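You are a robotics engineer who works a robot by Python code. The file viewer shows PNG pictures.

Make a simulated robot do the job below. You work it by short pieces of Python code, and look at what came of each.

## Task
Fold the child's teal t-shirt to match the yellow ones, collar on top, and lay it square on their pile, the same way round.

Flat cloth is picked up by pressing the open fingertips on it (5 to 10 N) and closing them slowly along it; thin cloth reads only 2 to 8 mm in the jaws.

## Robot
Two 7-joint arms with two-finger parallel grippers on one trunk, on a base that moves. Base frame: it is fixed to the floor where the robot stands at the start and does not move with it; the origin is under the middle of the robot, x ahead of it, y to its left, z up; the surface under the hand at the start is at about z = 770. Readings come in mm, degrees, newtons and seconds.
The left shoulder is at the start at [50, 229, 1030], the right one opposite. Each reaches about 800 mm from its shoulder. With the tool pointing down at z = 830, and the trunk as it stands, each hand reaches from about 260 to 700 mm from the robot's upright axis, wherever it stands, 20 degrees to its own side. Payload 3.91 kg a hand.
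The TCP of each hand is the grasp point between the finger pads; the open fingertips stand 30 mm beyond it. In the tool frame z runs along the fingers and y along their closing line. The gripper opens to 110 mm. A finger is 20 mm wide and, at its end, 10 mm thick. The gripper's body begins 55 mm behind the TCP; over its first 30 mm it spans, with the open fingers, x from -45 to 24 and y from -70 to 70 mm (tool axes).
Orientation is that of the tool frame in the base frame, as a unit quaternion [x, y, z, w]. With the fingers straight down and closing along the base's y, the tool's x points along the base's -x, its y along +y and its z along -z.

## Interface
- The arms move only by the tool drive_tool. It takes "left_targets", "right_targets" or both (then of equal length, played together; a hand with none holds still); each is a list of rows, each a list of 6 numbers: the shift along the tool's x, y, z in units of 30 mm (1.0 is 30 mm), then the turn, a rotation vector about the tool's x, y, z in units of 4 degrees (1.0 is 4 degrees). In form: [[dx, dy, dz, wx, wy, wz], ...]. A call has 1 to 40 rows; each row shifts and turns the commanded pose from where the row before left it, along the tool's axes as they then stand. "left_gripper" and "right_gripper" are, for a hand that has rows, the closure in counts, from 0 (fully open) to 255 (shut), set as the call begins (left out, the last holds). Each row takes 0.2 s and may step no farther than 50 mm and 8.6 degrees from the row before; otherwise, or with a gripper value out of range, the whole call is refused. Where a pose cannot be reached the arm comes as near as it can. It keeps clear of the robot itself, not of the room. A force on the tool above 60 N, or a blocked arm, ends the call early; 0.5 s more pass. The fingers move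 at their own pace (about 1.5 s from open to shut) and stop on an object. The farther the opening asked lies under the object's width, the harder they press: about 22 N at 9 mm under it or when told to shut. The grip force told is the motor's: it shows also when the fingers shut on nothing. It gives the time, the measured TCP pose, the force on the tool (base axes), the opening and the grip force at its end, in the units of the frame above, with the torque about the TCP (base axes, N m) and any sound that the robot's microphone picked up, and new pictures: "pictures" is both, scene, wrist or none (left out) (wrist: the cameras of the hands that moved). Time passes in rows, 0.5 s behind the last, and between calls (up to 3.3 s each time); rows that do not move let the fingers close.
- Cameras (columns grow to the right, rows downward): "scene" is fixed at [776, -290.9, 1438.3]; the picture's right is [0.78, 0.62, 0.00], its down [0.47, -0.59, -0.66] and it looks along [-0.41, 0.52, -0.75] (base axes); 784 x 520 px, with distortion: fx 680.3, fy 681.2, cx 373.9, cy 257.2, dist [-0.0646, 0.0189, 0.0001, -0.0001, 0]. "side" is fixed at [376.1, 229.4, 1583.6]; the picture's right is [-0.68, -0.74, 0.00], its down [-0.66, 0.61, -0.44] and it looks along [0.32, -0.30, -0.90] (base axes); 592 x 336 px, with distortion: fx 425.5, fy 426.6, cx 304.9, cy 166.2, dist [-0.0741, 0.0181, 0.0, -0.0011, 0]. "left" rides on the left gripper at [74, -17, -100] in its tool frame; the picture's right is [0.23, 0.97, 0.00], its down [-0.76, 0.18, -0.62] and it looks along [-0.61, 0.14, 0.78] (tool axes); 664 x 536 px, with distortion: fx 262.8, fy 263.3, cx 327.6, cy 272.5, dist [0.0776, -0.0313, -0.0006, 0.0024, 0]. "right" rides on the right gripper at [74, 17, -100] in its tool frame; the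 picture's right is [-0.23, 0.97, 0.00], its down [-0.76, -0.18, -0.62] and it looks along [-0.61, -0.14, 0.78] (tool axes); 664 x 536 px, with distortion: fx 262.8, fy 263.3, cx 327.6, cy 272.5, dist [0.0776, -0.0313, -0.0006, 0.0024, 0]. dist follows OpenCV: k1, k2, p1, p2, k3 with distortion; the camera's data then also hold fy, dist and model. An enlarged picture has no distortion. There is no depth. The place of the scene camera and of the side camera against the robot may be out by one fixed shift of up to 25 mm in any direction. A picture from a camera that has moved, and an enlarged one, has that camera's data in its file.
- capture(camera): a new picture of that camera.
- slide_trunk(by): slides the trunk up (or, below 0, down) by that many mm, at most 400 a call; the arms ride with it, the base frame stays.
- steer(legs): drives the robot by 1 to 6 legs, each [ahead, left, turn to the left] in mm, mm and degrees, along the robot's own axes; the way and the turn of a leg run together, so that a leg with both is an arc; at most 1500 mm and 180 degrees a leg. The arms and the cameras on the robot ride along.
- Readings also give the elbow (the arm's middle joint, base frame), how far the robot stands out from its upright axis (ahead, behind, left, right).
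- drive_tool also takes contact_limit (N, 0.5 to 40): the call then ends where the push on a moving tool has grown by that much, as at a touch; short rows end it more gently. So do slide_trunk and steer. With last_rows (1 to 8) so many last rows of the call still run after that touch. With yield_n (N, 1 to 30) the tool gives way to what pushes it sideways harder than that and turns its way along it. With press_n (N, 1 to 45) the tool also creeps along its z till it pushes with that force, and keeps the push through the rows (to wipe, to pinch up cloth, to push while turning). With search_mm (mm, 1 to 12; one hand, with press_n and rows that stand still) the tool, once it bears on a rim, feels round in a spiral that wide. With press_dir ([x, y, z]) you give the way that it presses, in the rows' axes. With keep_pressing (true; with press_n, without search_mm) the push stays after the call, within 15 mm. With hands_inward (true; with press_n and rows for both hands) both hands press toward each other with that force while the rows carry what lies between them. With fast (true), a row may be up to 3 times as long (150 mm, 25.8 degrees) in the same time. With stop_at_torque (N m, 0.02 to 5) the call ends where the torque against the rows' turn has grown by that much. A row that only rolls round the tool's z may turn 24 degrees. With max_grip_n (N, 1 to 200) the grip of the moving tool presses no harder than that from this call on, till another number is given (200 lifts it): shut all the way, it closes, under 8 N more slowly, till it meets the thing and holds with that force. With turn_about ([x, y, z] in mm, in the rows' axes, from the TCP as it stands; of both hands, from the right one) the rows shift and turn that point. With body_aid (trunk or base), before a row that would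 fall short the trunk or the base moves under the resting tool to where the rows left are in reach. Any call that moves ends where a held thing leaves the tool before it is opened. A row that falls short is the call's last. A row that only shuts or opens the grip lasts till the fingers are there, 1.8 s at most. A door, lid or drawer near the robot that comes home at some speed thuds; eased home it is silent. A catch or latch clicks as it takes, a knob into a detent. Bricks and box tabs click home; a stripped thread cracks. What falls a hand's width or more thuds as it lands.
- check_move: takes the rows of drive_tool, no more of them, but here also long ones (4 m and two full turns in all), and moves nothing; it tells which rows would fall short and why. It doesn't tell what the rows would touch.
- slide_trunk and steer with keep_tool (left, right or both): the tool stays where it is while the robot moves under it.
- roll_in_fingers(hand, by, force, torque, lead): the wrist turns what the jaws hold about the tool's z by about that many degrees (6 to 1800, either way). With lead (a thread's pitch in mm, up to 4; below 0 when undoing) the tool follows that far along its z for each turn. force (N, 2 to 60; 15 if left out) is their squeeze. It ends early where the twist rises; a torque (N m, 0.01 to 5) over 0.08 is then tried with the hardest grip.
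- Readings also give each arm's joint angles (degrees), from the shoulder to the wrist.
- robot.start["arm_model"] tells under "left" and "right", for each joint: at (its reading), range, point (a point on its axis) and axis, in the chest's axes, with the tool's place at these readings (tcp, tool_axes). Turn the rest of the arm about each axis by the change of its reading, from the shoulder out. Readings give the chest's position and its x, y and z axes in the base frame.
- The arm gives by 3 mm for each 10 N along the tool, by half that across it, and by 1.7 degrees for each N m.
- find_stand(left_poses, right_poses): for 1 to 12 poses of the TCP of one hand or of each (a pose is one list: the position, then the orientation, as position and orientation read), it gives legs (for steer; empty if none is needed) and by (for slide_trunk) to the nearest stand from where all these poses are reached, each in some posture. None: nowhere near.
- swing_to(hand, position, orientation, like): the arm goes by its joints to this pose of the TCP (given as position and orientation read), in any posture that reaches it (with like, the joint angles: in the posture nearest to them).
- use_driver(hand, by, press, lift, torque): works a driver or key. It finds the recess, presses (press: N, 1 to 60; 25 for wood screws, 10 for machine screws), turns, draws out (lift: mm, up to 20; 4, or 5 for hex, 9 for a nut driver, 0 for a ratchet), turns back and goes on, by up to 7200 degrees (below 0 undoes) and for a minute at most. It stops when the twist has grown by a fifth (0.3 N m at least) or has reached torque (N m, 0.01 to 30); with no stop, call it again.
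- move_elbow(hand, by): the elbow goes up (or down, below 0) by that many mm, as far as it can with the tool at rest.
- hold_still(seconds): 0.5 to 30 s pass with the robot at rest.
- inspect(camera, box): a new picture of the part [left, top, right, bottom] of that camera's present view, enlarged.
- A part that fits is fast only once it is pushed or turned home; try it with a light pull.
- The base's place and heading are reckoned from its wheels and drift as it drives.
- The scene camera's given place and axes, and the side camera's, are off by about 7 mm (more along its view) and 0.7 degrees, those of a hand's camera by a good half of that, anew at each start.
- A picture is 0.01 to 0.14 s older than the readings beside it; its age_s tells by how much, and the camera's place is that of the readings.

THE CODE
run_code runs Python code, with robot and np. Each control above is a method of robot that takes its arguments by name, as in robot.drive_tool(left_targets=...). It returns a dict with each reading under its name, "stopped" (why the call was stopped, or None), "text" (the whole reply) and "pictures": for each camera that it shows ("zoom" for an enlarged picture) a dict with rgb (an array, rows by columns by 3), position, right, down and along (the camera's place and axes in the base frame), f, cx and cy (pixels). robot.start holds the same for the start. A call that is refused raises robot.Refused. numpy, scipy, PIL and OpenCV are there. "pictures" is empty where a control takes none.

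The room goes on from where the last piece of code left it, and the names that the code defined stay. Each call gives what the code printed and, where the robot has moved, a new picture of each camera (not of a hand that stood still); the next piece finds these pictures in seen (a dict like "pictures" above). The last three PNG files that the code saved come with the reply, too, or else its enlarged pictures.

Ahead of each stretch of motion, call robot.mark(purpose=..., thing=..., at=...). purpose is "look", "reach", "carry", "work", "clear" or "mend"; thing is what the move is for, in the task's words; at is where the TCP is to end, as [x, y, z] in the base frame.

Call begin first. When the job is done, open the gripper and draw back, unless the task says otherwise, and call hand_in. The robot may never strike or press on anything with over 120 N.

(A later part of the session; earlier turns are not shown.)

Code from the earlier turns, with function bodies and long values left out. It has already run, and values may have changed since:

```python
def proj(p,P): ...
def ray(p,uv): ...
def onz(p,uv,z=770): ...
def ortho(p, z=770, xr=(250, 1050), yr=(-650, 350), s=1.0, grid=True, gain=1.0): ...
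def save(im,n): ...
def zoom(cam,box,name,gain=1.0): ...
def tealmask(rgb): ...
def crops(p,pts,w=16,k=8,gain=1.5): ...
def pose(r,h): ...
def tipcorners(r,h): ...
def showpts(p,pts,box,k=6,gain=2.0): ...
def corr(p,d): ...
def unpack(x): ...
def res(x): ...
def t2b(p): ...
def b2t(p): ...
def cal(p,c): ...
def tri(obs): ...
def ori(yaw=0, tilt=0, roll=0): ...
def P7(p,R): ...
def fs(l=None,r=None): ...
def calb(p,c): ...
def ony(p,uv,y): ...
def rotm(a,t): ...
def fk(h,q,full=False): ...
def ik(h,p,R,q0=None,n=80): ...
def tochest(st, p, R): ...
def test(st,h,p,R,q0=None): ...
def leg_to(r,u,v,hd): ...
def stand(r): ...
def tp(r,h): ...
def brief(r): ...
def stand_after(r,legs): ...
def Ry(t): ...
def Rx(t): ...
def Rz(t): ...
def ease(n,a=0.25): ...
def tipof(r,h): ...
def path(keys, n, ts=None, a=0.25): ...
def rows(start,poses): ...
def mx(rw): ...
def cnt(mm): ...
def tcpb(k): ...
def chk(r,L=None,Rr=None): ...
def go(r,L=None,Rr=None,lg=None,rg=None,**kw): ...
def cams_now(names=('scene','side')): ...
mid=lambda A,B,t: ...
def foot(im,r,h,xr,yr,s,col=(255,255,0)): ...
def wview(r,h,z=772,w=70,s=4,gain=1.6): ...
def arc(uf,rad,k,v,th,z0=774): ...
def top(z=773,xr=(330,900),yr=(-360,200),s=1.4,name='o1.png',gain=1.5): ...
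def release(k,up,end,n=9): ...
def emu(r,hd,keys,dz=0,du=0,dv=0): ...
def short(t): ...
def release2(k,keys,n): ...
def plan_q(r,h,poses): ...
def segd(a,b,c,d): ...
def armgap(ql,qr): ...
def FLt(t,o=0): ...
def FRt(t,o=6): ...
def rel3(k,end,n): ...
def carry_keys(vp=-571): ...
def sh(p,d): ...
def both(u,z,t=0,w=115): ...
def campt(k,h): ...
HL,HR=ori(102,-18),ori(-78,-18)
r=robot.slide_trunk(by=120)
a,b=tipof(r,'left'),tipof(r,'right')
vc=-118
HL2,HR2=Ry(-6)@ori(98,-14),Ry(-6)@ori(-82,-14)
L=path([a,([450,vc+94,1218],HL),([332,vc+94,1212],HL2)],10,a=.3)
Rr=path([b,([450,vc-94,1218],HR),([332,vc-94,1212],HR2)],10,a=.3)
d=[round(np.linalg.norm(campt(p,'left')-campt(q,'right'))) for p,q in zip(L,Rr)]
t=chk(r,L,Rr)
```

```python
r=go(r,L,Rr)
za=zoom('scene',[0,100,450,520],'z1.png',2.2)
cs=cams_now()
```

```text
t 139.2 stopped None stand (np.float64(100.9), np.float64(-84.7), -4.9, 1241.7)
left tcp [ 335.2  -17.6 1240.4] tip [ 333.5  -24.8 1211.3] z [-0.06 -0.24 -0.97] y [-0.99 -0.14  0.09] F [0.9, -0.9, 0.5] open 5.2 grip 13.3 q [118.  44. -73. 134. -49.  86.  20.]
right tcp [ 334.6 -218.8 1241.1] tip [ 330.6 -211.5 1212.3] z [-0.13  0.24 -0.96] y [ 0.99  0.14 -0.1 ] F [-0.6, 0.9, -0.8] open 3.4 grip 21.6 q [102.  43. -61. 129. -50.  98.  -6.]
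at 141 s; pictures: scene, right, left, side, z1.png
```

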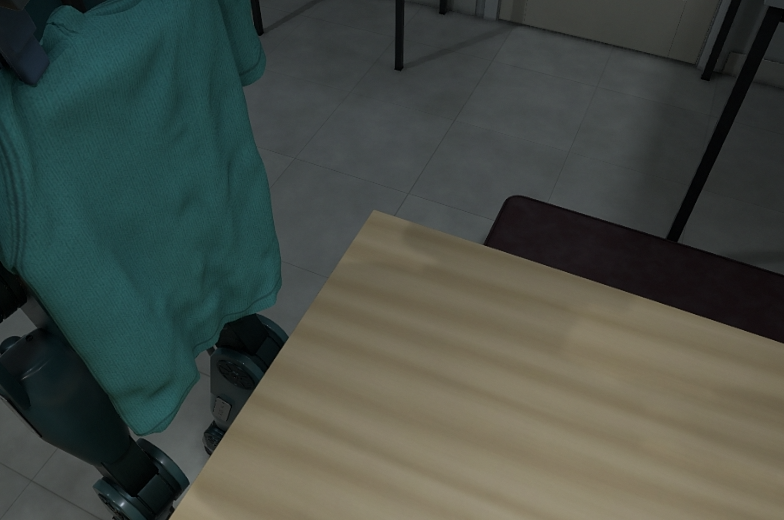

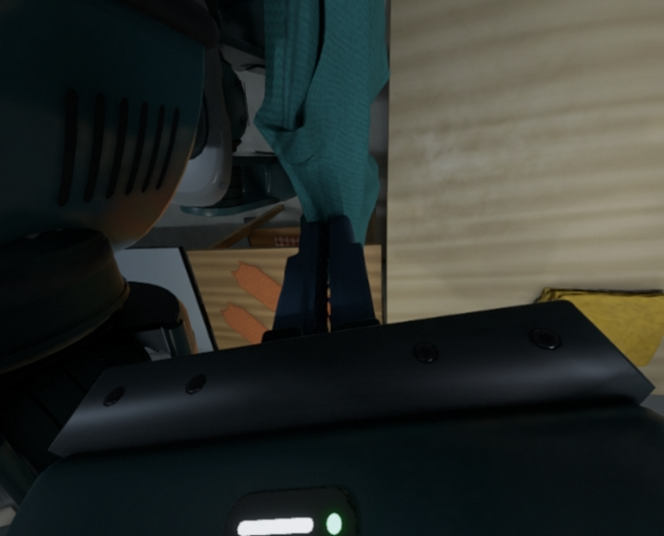

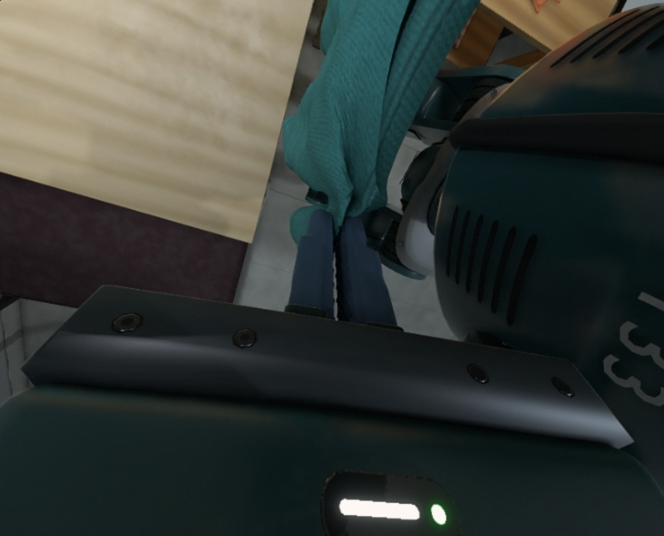

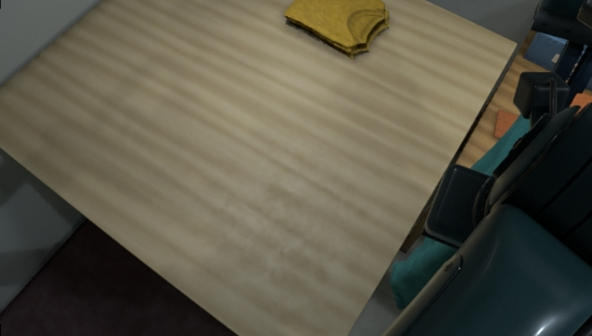

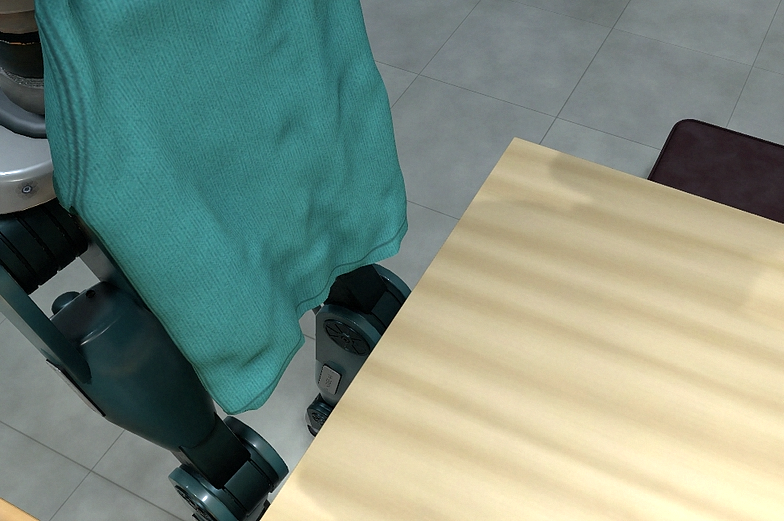

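```python
r=robot.slide_trunk(by=-205); brief(r)
a,b=tipof(r,'left'),tipof(r,'right'); vc=-120
def hk(u,z,t,lat=-16,w=94): return ([u,vc+w,z],Ry(t)@ori(98,lat)),([u,vc-w,z],Ry(t)@ori(-82,lat))
ks=[hk(385,950,-8),hk(470,880,-14),hk(580,835,-14),hk(680,812,-3,-18),hk(748,803,7,-20)]
L=path([a]+[k[0] for k in ks],22,a=.2); Rr=path([b]+[k[1] for k in ks],22,a=.2)
d=[round(np.linalg.norm(campt(p,'left')-campt(q,'right'))) for p,q in zip(L,Rr)]; print(d)
e=hk(785,792,16,-20)
t=chk(r,L+[e[0]],Rr+[e[1]]); print(short(t),mx(rows(a,L)))
if t.startswith('every') and min(d)>60:
    r=go(r,L,Rr)
    c=top(z=774,xr=(300,850),yr=(-420,180),s=1.3)
```

```text
t 144.1 stopped None stand (np.float64(100.9), np.float64(-84.7), -4.9, 1038.5)
left tcp [ 334.8  -16.2 1036.1] tip [ 333.1  -23.5 1007. ] z [-0.06 -0.24 -0.97] y [-0.99 -0.14  0.09] F [1.0, -0.1, -0.4] open 5.2 grip 13.7 q [119.  44. -74. 134. -49.  85.  20.]
right tcp [ 333.9 -217.4 1036.9] tip [ 329.9 -210.1 1008.1] z [-0.13  0.24 -0.96] y [ 0.99  0.14 -0.1 ] F [-0.2, 0.7, 0.0] open 3.4 grip 22.2 q [102.  43. -61. 129. -50.  98.  -6.]
[86, 88, 90, 93, 97, 97, 97, 97, 97, 97, 97, 97, 97, 98, 101, 104, 107, 110, 114, 116, 118, 118]
every row is in reach (np.float64(28.2), np.float64(3.8))
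t 149.4 stopped None stand (np.float64(100.9), np.float64(-84.7), -4.9, 1039.0)
left tcp [740.  -14.9 827.8] tip [744.6 -25.2 800. ] z [ 0.15 -0.34 -0.93] y [-0.98 -0.13 -0.11] F [0.3, -1.1, -0.6] open 4.9 grip 13.1 q [ 86.  25. -89.  58. -82.  68. -47.]
right tcp [ 746.4 -228.1  831.1] tip [ 748.3 -217.9  802.9] z [ 0.06  0.34 -0.94] y [0.98 0.14 0.12] F [-1.3, 0.7, -0.2] open 3.9 grip 21.9 q [ 85.   2. -76.  19. -86.  82. -88.]
at 150 s; pictures: scene, right, left, side, o1.png
```

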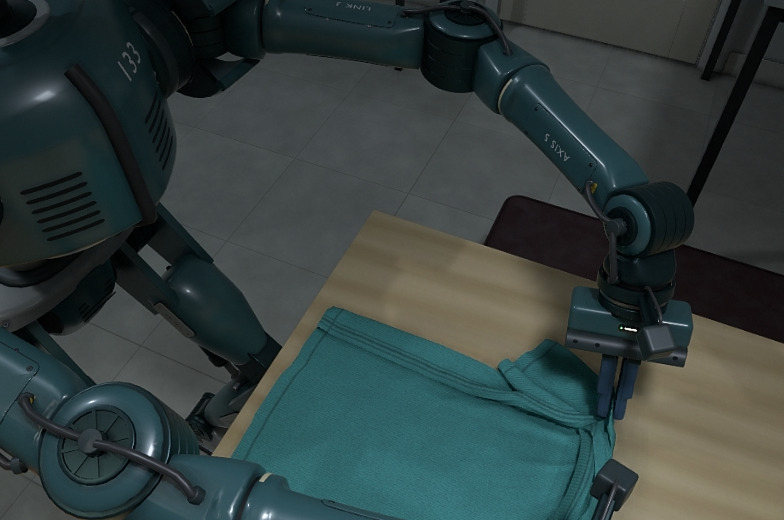

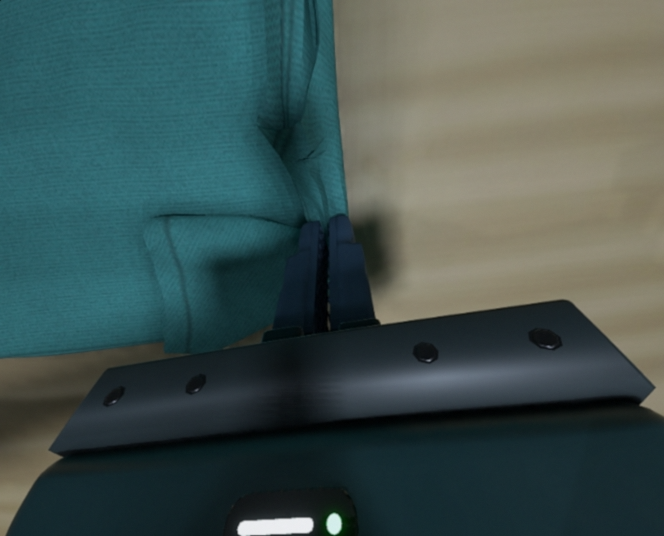

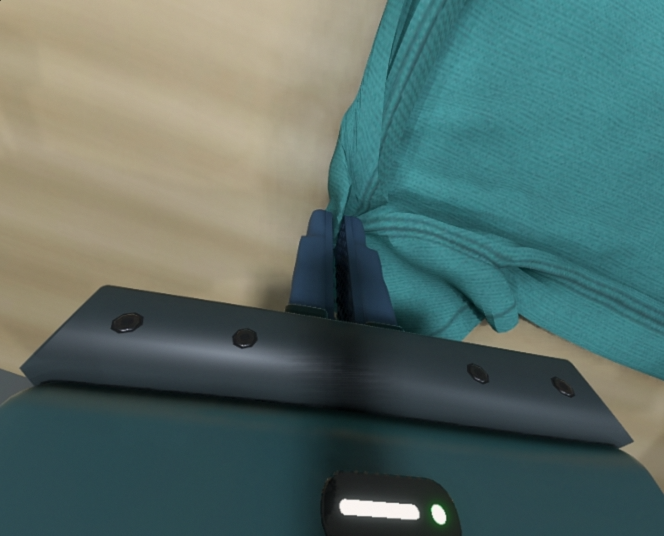

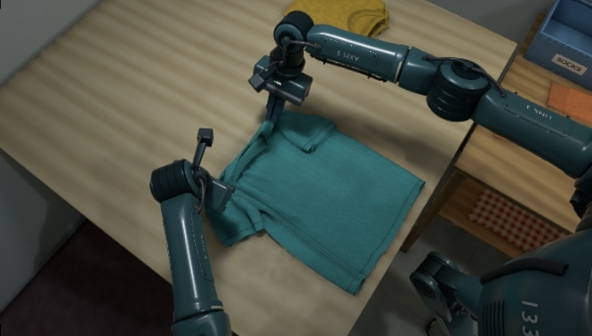

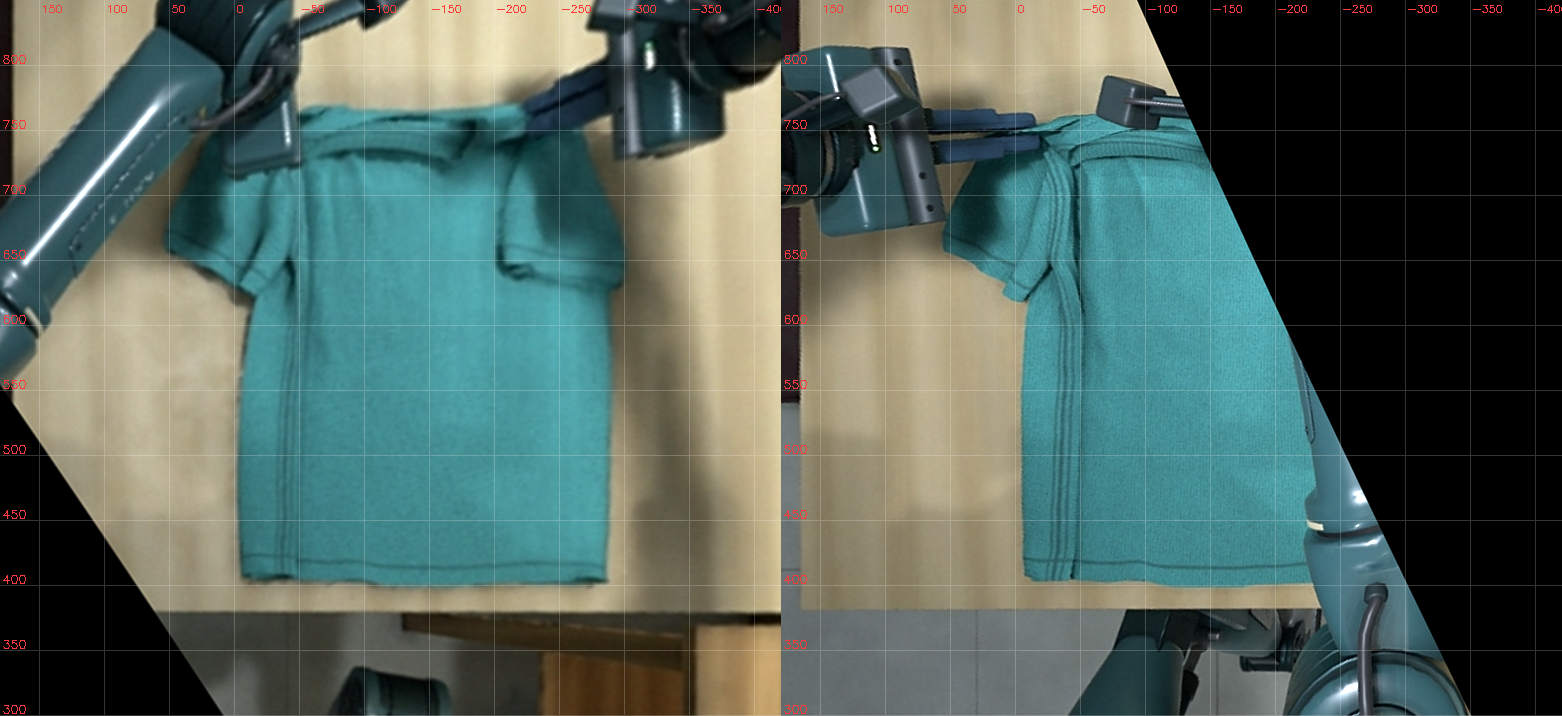

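```python
A=cal(zoom('scene',[470,320,680,520],'z1.png',2.0),'scene'); B=cal(zoom('side',[200,90,350,260],'z2.png',1.8),'side')
W={k:cal(robot.capture(camera=k)['pictures'][k],k) for k in('left','right')}
save(np.hstack([ortho(W['left'],780,(570,820),(-130,90),3,gain=1.4),ortho(W['right'],780,(570,820),(-330,-110),3,gain=2.0)]),'z3.png')
```

```text
at 150 s; pictures: z1.png, z2.png, z3.png
```

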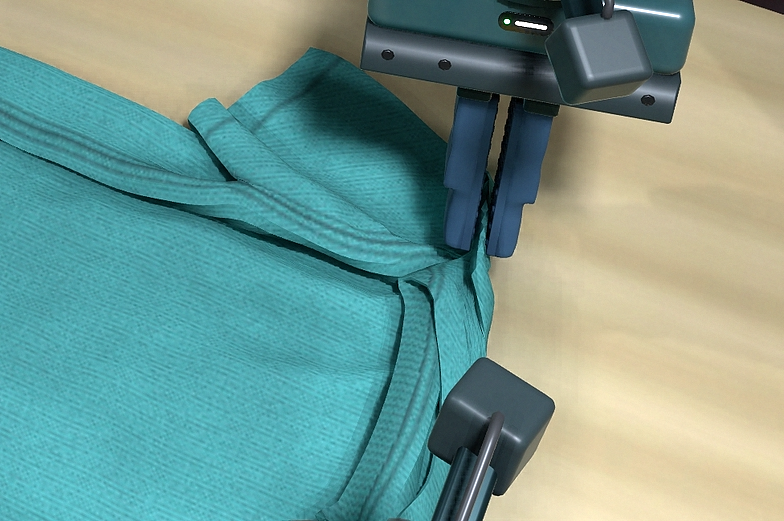

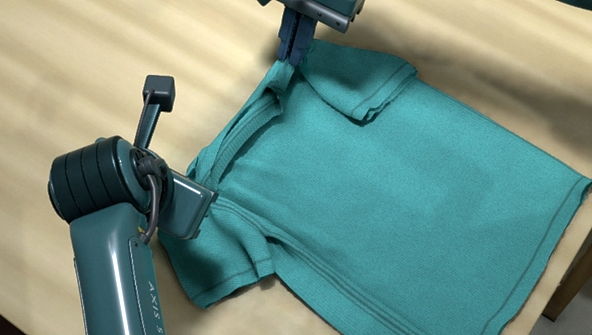

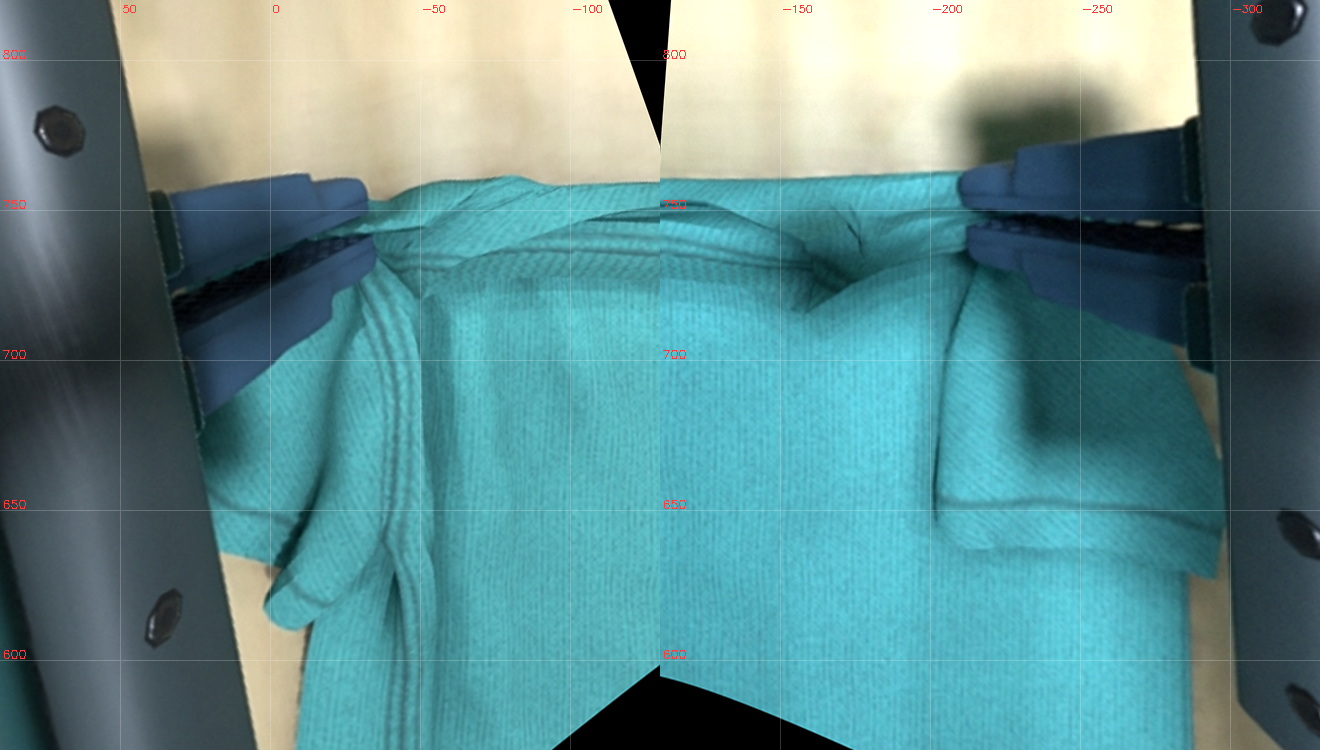

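```python
a,b=tipof(r,'left'),tipof(r,'right')
L=path([a,(a[0]+[6,0,-9],a[1])],3,a=.4); Rr=path([b,(b[0]+[0,0,-11],b[1])],3,a=.4)
r=go(r,L,Rr)
a,b=tipof(r,'left'),tipof(r,'right')
L=[(a[0]+[0,0,3],a[1]),(a[0]+[0,1,8],a[1])]; Rr=[(b[0]+[0,0,3],b[1]),(b[0]+[0,-1,8],b[1])]
L+=path([L[-1],([742,-15,835],a[1]),([640,10,870],ori(98,-18))],9,a=.3); Rr+=path([Rr[-1],([742,-228,835],b[1]),([640,-250,870],ori(-82,-18))],9,a=.3)
t=chk(r,L,Rr); print(short(t))
robot.mark(purpose='mend',thing="teal t-shirt: smooth its collar end and sleeves flat",at=tcpb(Rr[-1]))
r=go(r,L,Rr,lg=36,rg=36)
c=top(z=776,xr=(360,880),yr=(-420,180),s=1.3)
A=cal(zoom('scene',[470,320,680,520],'z1.png',2.0),'scene'); B=cal(zoom('side',[200,90,350,260],'z2.png',1.8),'side')
```

```text
t 151.5 stopped None stand (np.float64(100.9), np.float64(-84.7), -4.9, 1039.0)
left tcp [746.8 -16.3 819. ] tip [751.5 -26.6 791.2] z [ 0.16 -0.34 -0.93] y [-0.98 -0.14 -0.12] F [-0.6, -0.9, 0.7] open 4.9 grip 13.2 q [ 85.  23. -89.  56. -82.  67. -48.]
right tcp [ 747.3 -228.4  820.5] tip [ 749.2 -218.2  792.3] z [ 0.06  0.34 -0.94] y [0.98 0.14 0.12] F [-0.3, 0.9, 0.4] open 3.9 grip 22.1 q [ 84.   1. -76.  18. -86.  81. -89.]
every row is in reach
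t 154.3 stopped None stand (np.float64(100.9), np.float64(-84.7), -4.9, 1039.0)
left tcp [639.5  19.9 900.1] tip [640.7  10.9 871.5] z [ 0.04 -0.3  -0.95] y [-0.99 -0.14  0.  ] F [0.9, -0.2, 0.3] open 35.9 grip 0.0 q [ 95.  40. -89.  87. -78.  78. -30.]
right tcp [ 640.7 -257.   896.6] tip [ 639.7 -247.9  868. ] z [-0.04  0.31 -0.95] y [0.99 0.13 0.01] F [0.3, -0.4, 0.7] open 35.8 grip 0.1 q [ 86.  28. -75.  71. -82.  92. -60.]
at 154 s; pictures: scene, right, left, side, o1.png, z1.png, z2.png
```

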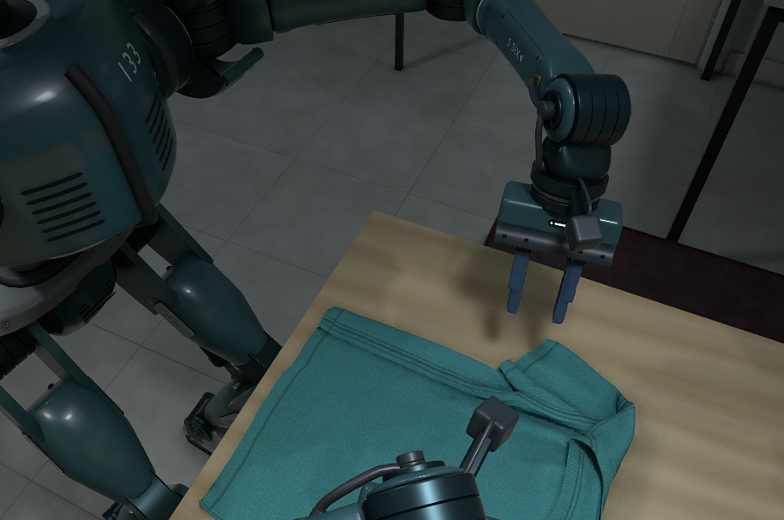

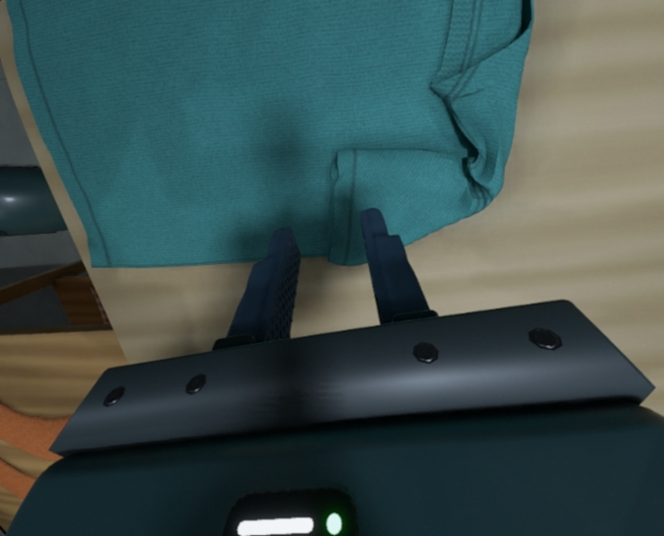

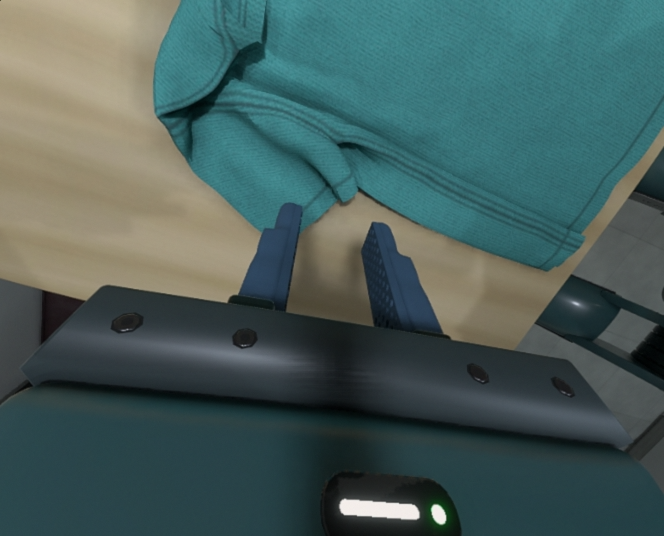

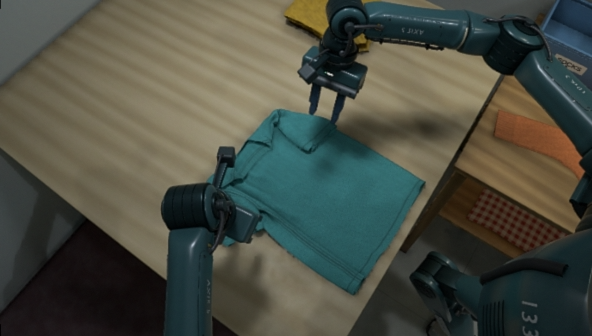

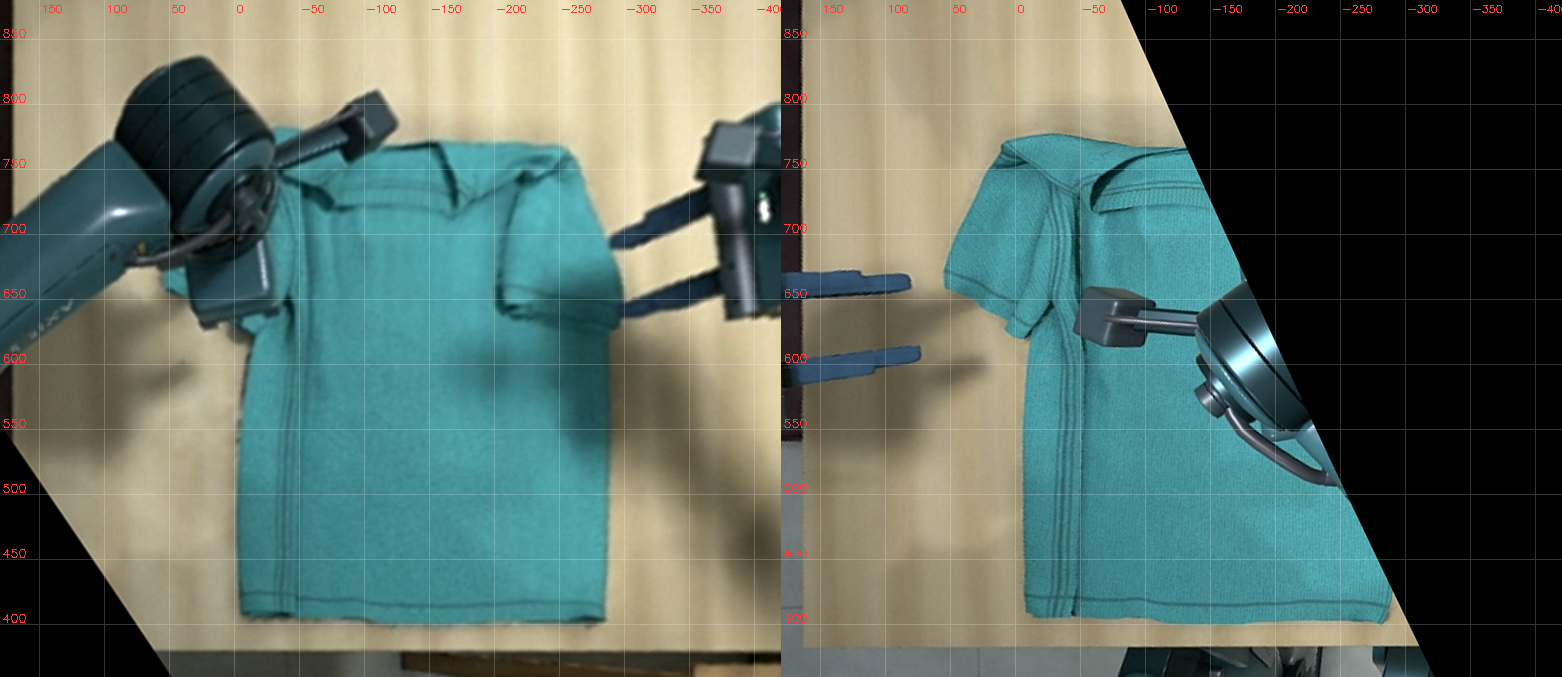

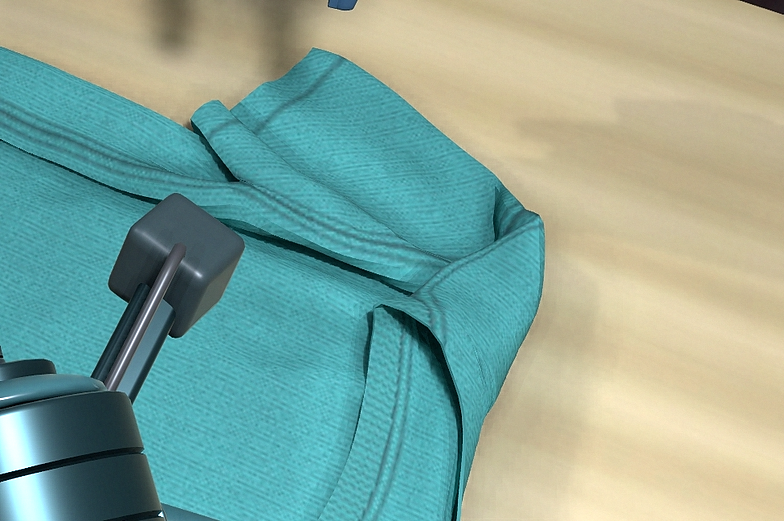

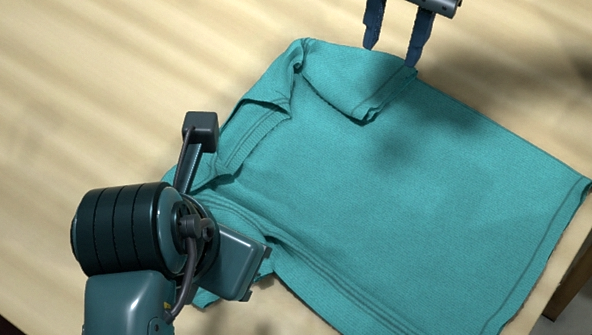

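```python
print(brief(r))
```

```text
t 154.3 stopped None stand (np.float64(100.9), np.float64(-84.7), -4.9, 1039.0)
left tcp [639.5  19.9 900.1] tip [640.7  10.9 871.5] z [ 0.04 -0.3  -0.95] y [-0.99 -0.14  0.  ] F [0.9, -0.2, 0.3] open 35.9 grip 0.0 q [ 95.  40. -89.  87. -78.  78. -30.]
right tcp [ 640.7 -257.   896.6] tip [ 639.7 -247.9  868. ] z [-0.04  0.31 -0.95] y [0.99 0.13 0.01] F [0.3, -0.4, 0.7] open 35.8 grip 0.1 q [ 86.  28. -75.  71. -82.  92. -60.]
None
at 154 s; pictures: none, as the robot has not moved
```

```python
c=top(773,(330,900),(-380,200),1.4)
p=zoom('scene',[100,60,500,400],'z1.png',1.3)
cl=cal(robot.capture(camera='left')['pictures']['left'],'left'); cr=cal(robot.capture(camera='right')['pictures']['right'],'right')
save(np.hstack([ortho(x,775,(480,900),(-380,140),1.5,gain=1.5) for x in (cl,cr)]),'w1.png')
```

```text
at 154 s; pictures: o1.png, z1.png, w1.png
```

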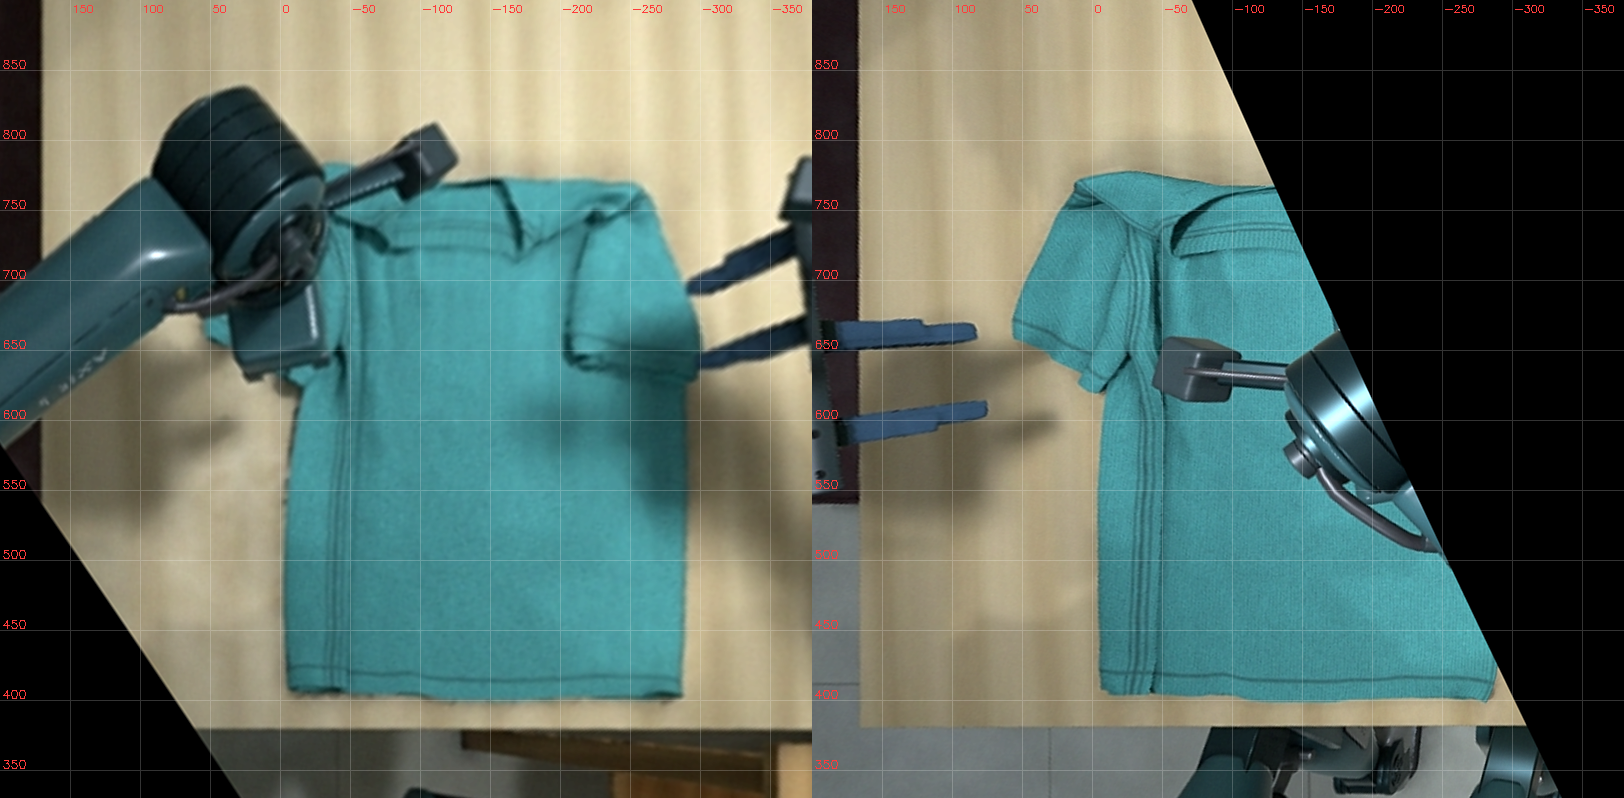

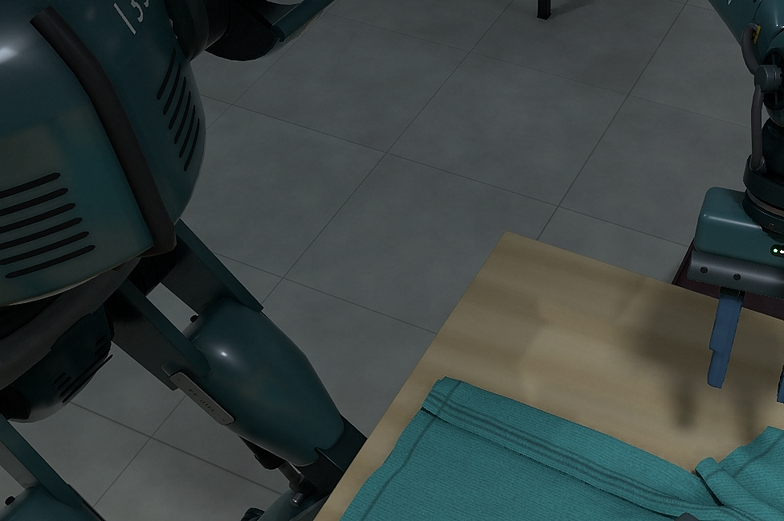

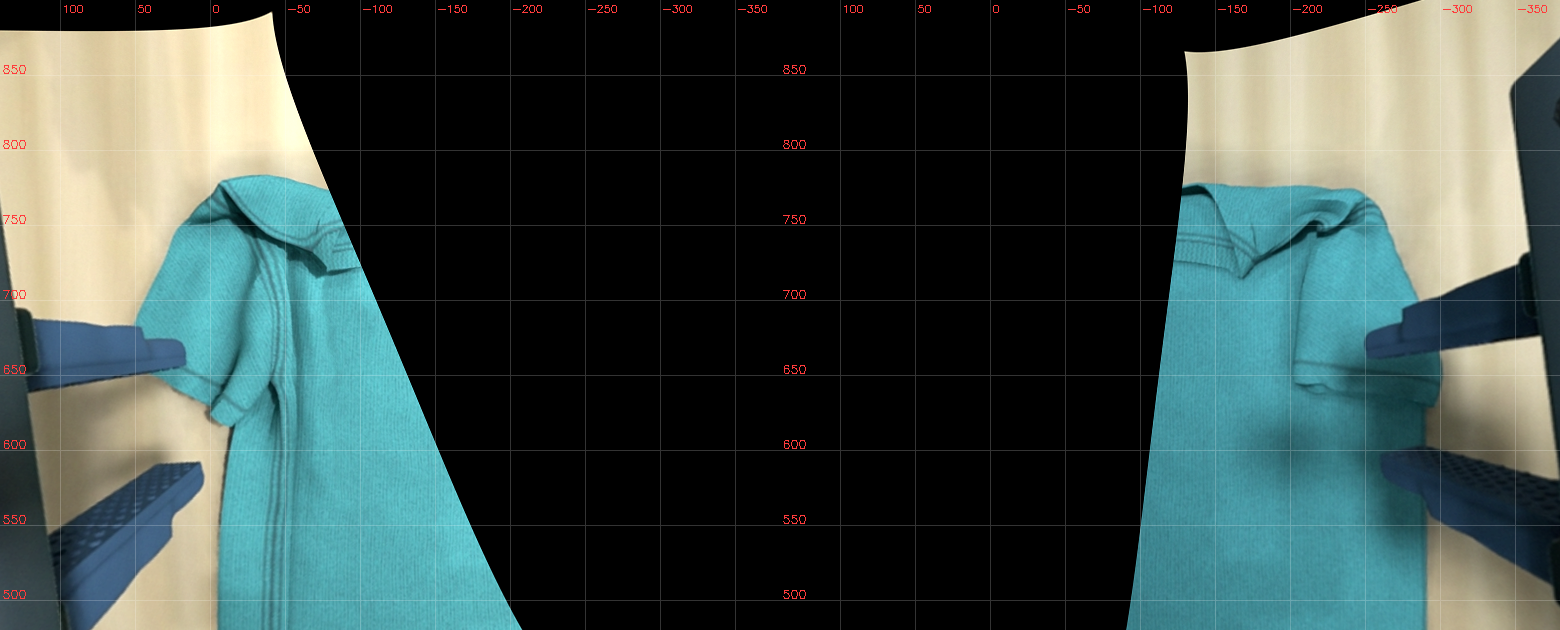

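```python
sc=c['scene']; sd=c['side']
def box(cam,pts,m=20):
    uv=proj(c[cam],np.array(pts,float)); a=uv.min(0)-m; b=uv.max(0)+m
    return [int(max(a[0],0)),int(max(a[1],0)),int(b[0]),int(b[1])]
b1=box('scene',[[600,60,773],[800,60,773],[600,-150,773],[800,-150,773]]); print(b1)
b1[2]=min(b1[2],784); b1[3]=min(b1[3],520)
zoom('scene',b1,'z1.png',1.5)
b2=box('side',[[600,-100,773],[800,-100,773],[600,-320,773],[800,-320,773]],10); print(b2)
zoom('side',b2,'z2.png',1.3)
save(np.clip(np.hstack([robot.capture(camera=h)['pictures'][h]['rgb'] for h in ('left','right')])*1.4,0,255).astype(np.uint8),'w2.png')
```

```text
[414, 299, 687, 572]
[210, 73, 362, 211]
at 154 s; pictures: z1.png, z2.png, w2.png
```

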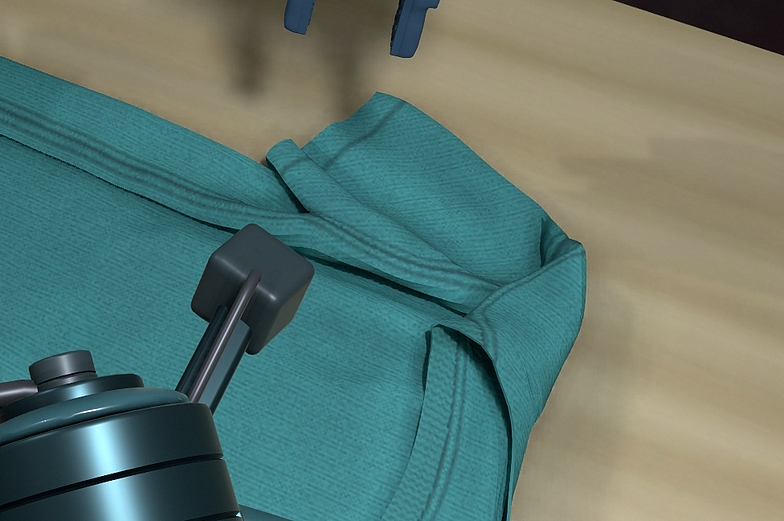

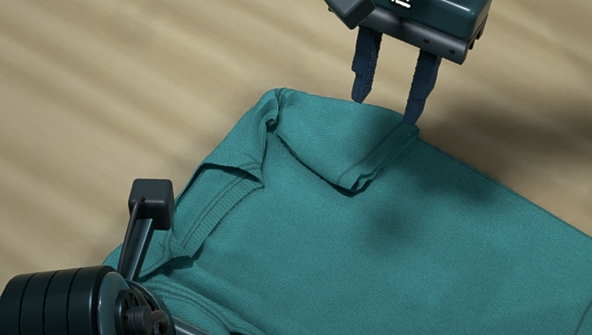

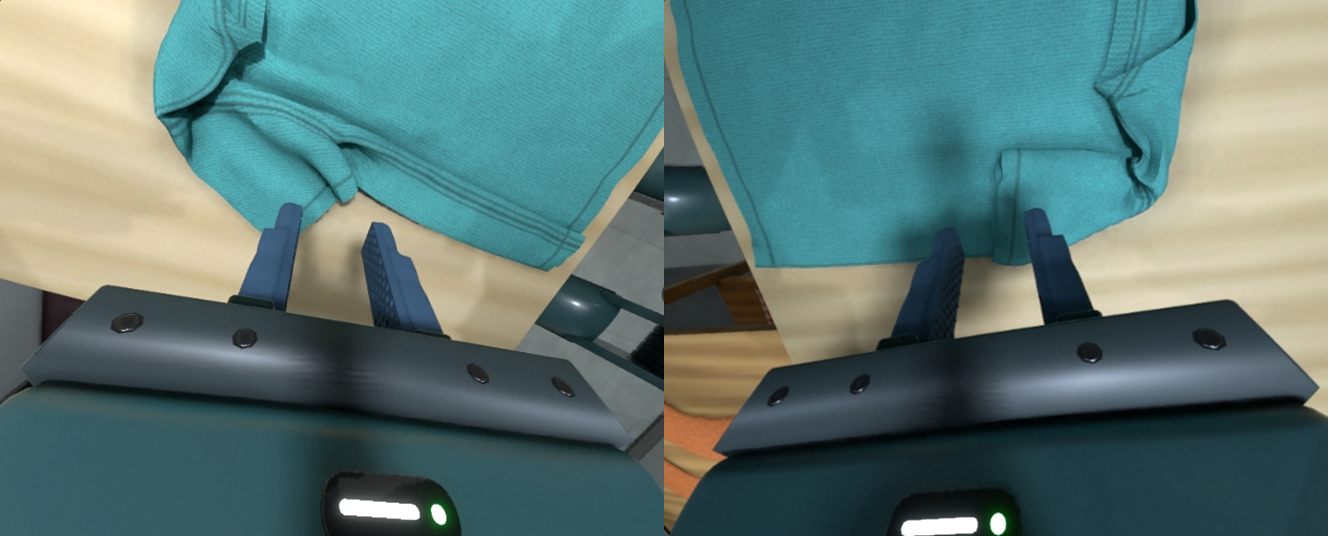

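```python
pL=robot.inspect(camera='left',box=[140,0,380,190])['pictures']['zoom']; pR=robot.inspect(camera='right',box=[320,0,560,190])['pictures']['zoom']
save(np.clip(np.hstack([pL['rgb'],pR['rgb']])*1.5,0,255).astype(np.uint8),'w3.png')
```

```text
at 154 s; pictures: w3.png
```

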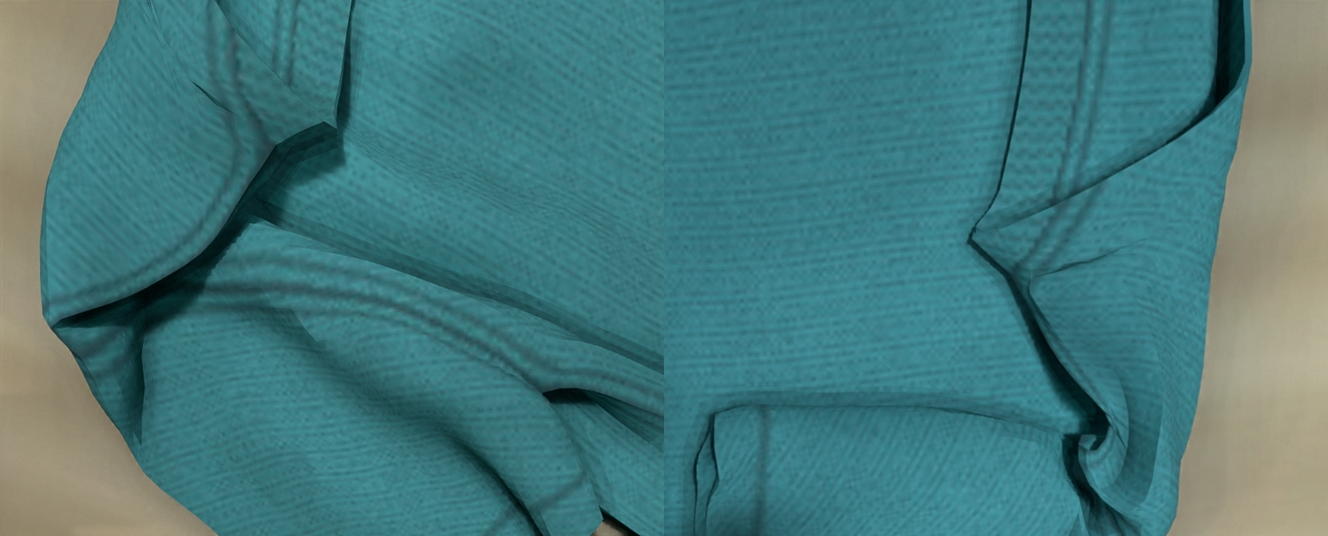

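```python
def fr(t,rx=0): return Rx(rx)@ori(0,t)
def sk(u,v,zl,t): return (np.array([u,v,zl+10*np.sin(np.radians(abs(t)))]),fr(t))
for u,ts_ in ((690,(0,4,8,12)),(720,(6,10,14)),(760,(14,18,22)),(800,(22,26,30)),(850,(30,35,40))):
    print(u,[(t,np.round(plan_q(r,'right',path([tipof(r,'right'),sk(u,-126,776,t)],10))[-1][1],1)) for t in ts_])
print(robot.start['arm_model']['right'].keys() if isinstance(robot.start['arm_model']['right'],dict) else '')
```

```text
690 [(0, np.float64(0.1)), (4, np.float64(0.2)), (8, np.float64(0.1)), (12, np.float64(0.1))]
720 [(6, np.float64(0.1)), (10, np.float64(0.2)), (14, np.float64(0.2))]
760 [(14, np.float64(0.2)), (18, np.float64(0.1)), (22, np.float64(0.2))]
800 [(22, np.float64(6.4)), (26, np.float64(0.1)), (30, np.float64(0.1))]
850 [(30, np.float64(24.5)), (35, np.float64(13.5)), (40, np.float64(3.1))]
dict_keys(['at', 'range', 'point', 'axis', 'slides', 'tcp', 'tool_axes'])
at 154 s; pictures: none, as the robot has not moved
```

```python
kr=tipof(r,'right'); kl=tipof(r,'left')
V=-126
A=path([kr,(np.array([665,-175,835.]),mid(kr[1],fr(0),.65)),sk(682,V,790,0),sk(697,V,776,2)],14,ts=[0,.5,.85,1],a=.25)
B=path([sk(697,V,776,2),sk(720,V,775.5,6),sk(760,V,776.5,16),sk(800,V,777,27),sk(836,V,778,40)],14,a=.12)
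C=path([sk(836,V,778,40),sk(832,V+4,800,39),sk(800,V+25,850,30)],6,a=.3)
RR=A+B+C
KLh=(np.array([432,-26,835.]),ori(90,-20))
LL=path([kl,(np.array([540,5,868.]),mid(kl[1],KLh[1],.5)),KLh],16); LL+= [LL[-1]]*(len(RR)-len(LL))
print(mx(rows(kr,RR)),mx(rows(kl,LL)))
print(short(chk(r,LL,RR)))
ql=plan_q(r,'left',LL); qr=plan_q(r,'right',RR)
print([armgap(a[0],b[0]) for a,b in zip(ql,qr)]); print([round(float(b[1]),1) for b in qr])
print([round(float(np.linalg.norm(campt(a,'left')-campt(b,'right')))) for a,b in zip(LL,RR)])
```

```text
(np.float64(22.7), np.float64(10.4)) (np.float64(18.5), np.float64(0.8))
every row is in reach
[275, 269, 259, 248, 238, 232, 229, 226, 224, 228, 240, 255, 259, 262, 264, 263, 261, 261, 260, 259, 258, 257, 255, 253, 253, 252, 250, 249, 251, 255, 256, 256, 256, 255]
[0.0, 0.0, 0.0, 0.0, 0.0, 0.0, 0.0, 0.1, 0.1, 0.1, 0.1, 0.1, 0.0, 0.1, 0.1, 0.1, 0.1, 0.0, 0.0, 0.0, 0.0, 0.0, 0.0, 0.0, 0.1, 0.1, 0.1, 0.2, 0.1, 0.2, 0.2, 0.2, 0.1, 0.0]
[174, 165, 152, 137, 125, 118, 115, 116, 120, 131, 147, 161, 172, 178, 184, 191, 198, 205, 212, 219, 226, 234, 243, 252, 262, 272, 282, 286, 282, 269, 253, 236, 222, 217]
at 154 s; pictures: scene, side
```

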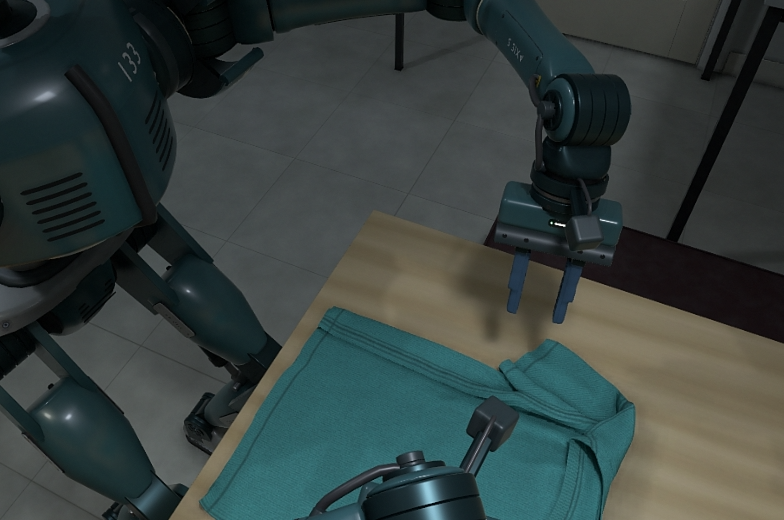

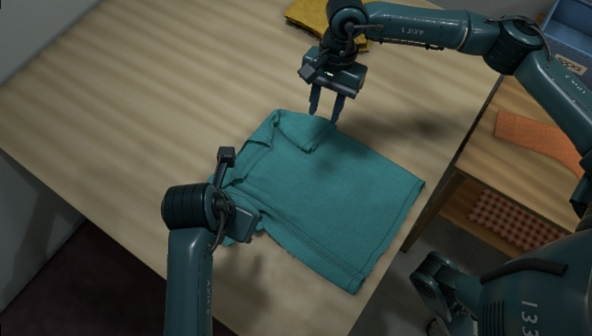

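```python
A=path([kr,(np.array([665,-175,835.]),mid(kr[1],fr(0),.6)),sk(682,V,792,0),sk(694,V,779,2)],17,ts=[0,.5,.87,1],a=.2)
LL=path([kl,(np.array([540,5,868.]),mid(kl[1],KLh[1],.5)),KLh],17)
print(mx(rows(kr,A)))
robot.mark(purpose='mend',thing='teal t-shirt: collar end turned back',at=tcpb(A[-1]))
r=go(r,LL,A,rg=110)
save(np.hstack([wview(r,'right',774,90,4),wview(r,'left',776,90,4)]),'w1.png')
```

```text
(np.float64(16.4), np.float64(7.4))
t 158.0 stopped None stand (np.float64(100.9), np.float64(-84.7), -4.9, 1035.6)
left tcp [431.8 -16.7 863.7] tip [432.1 -27.1 835.6] z [ 0.01 -0.35 -0.94] y [-1.   -0.   -0.01] F [0.0, -0.1, 0.5] open 35.9 grip 0.1 q [ 94.  52. -93. 134. -88.  68.  -3.]
right tcp [ 692.8 -126.3  809.8] tip [ 693.7 -126.3  779.8] z [ 0.03 -0.   -1.  ] y [-0.  1. -0.] F [0.6, -0.5, -0.2] open 109.9 grip 0.1 q [  85.   -6.  -88.   36.  -96.   87. -143.]
at 158 s; pictures: scene, right, left, side, w1.png
```

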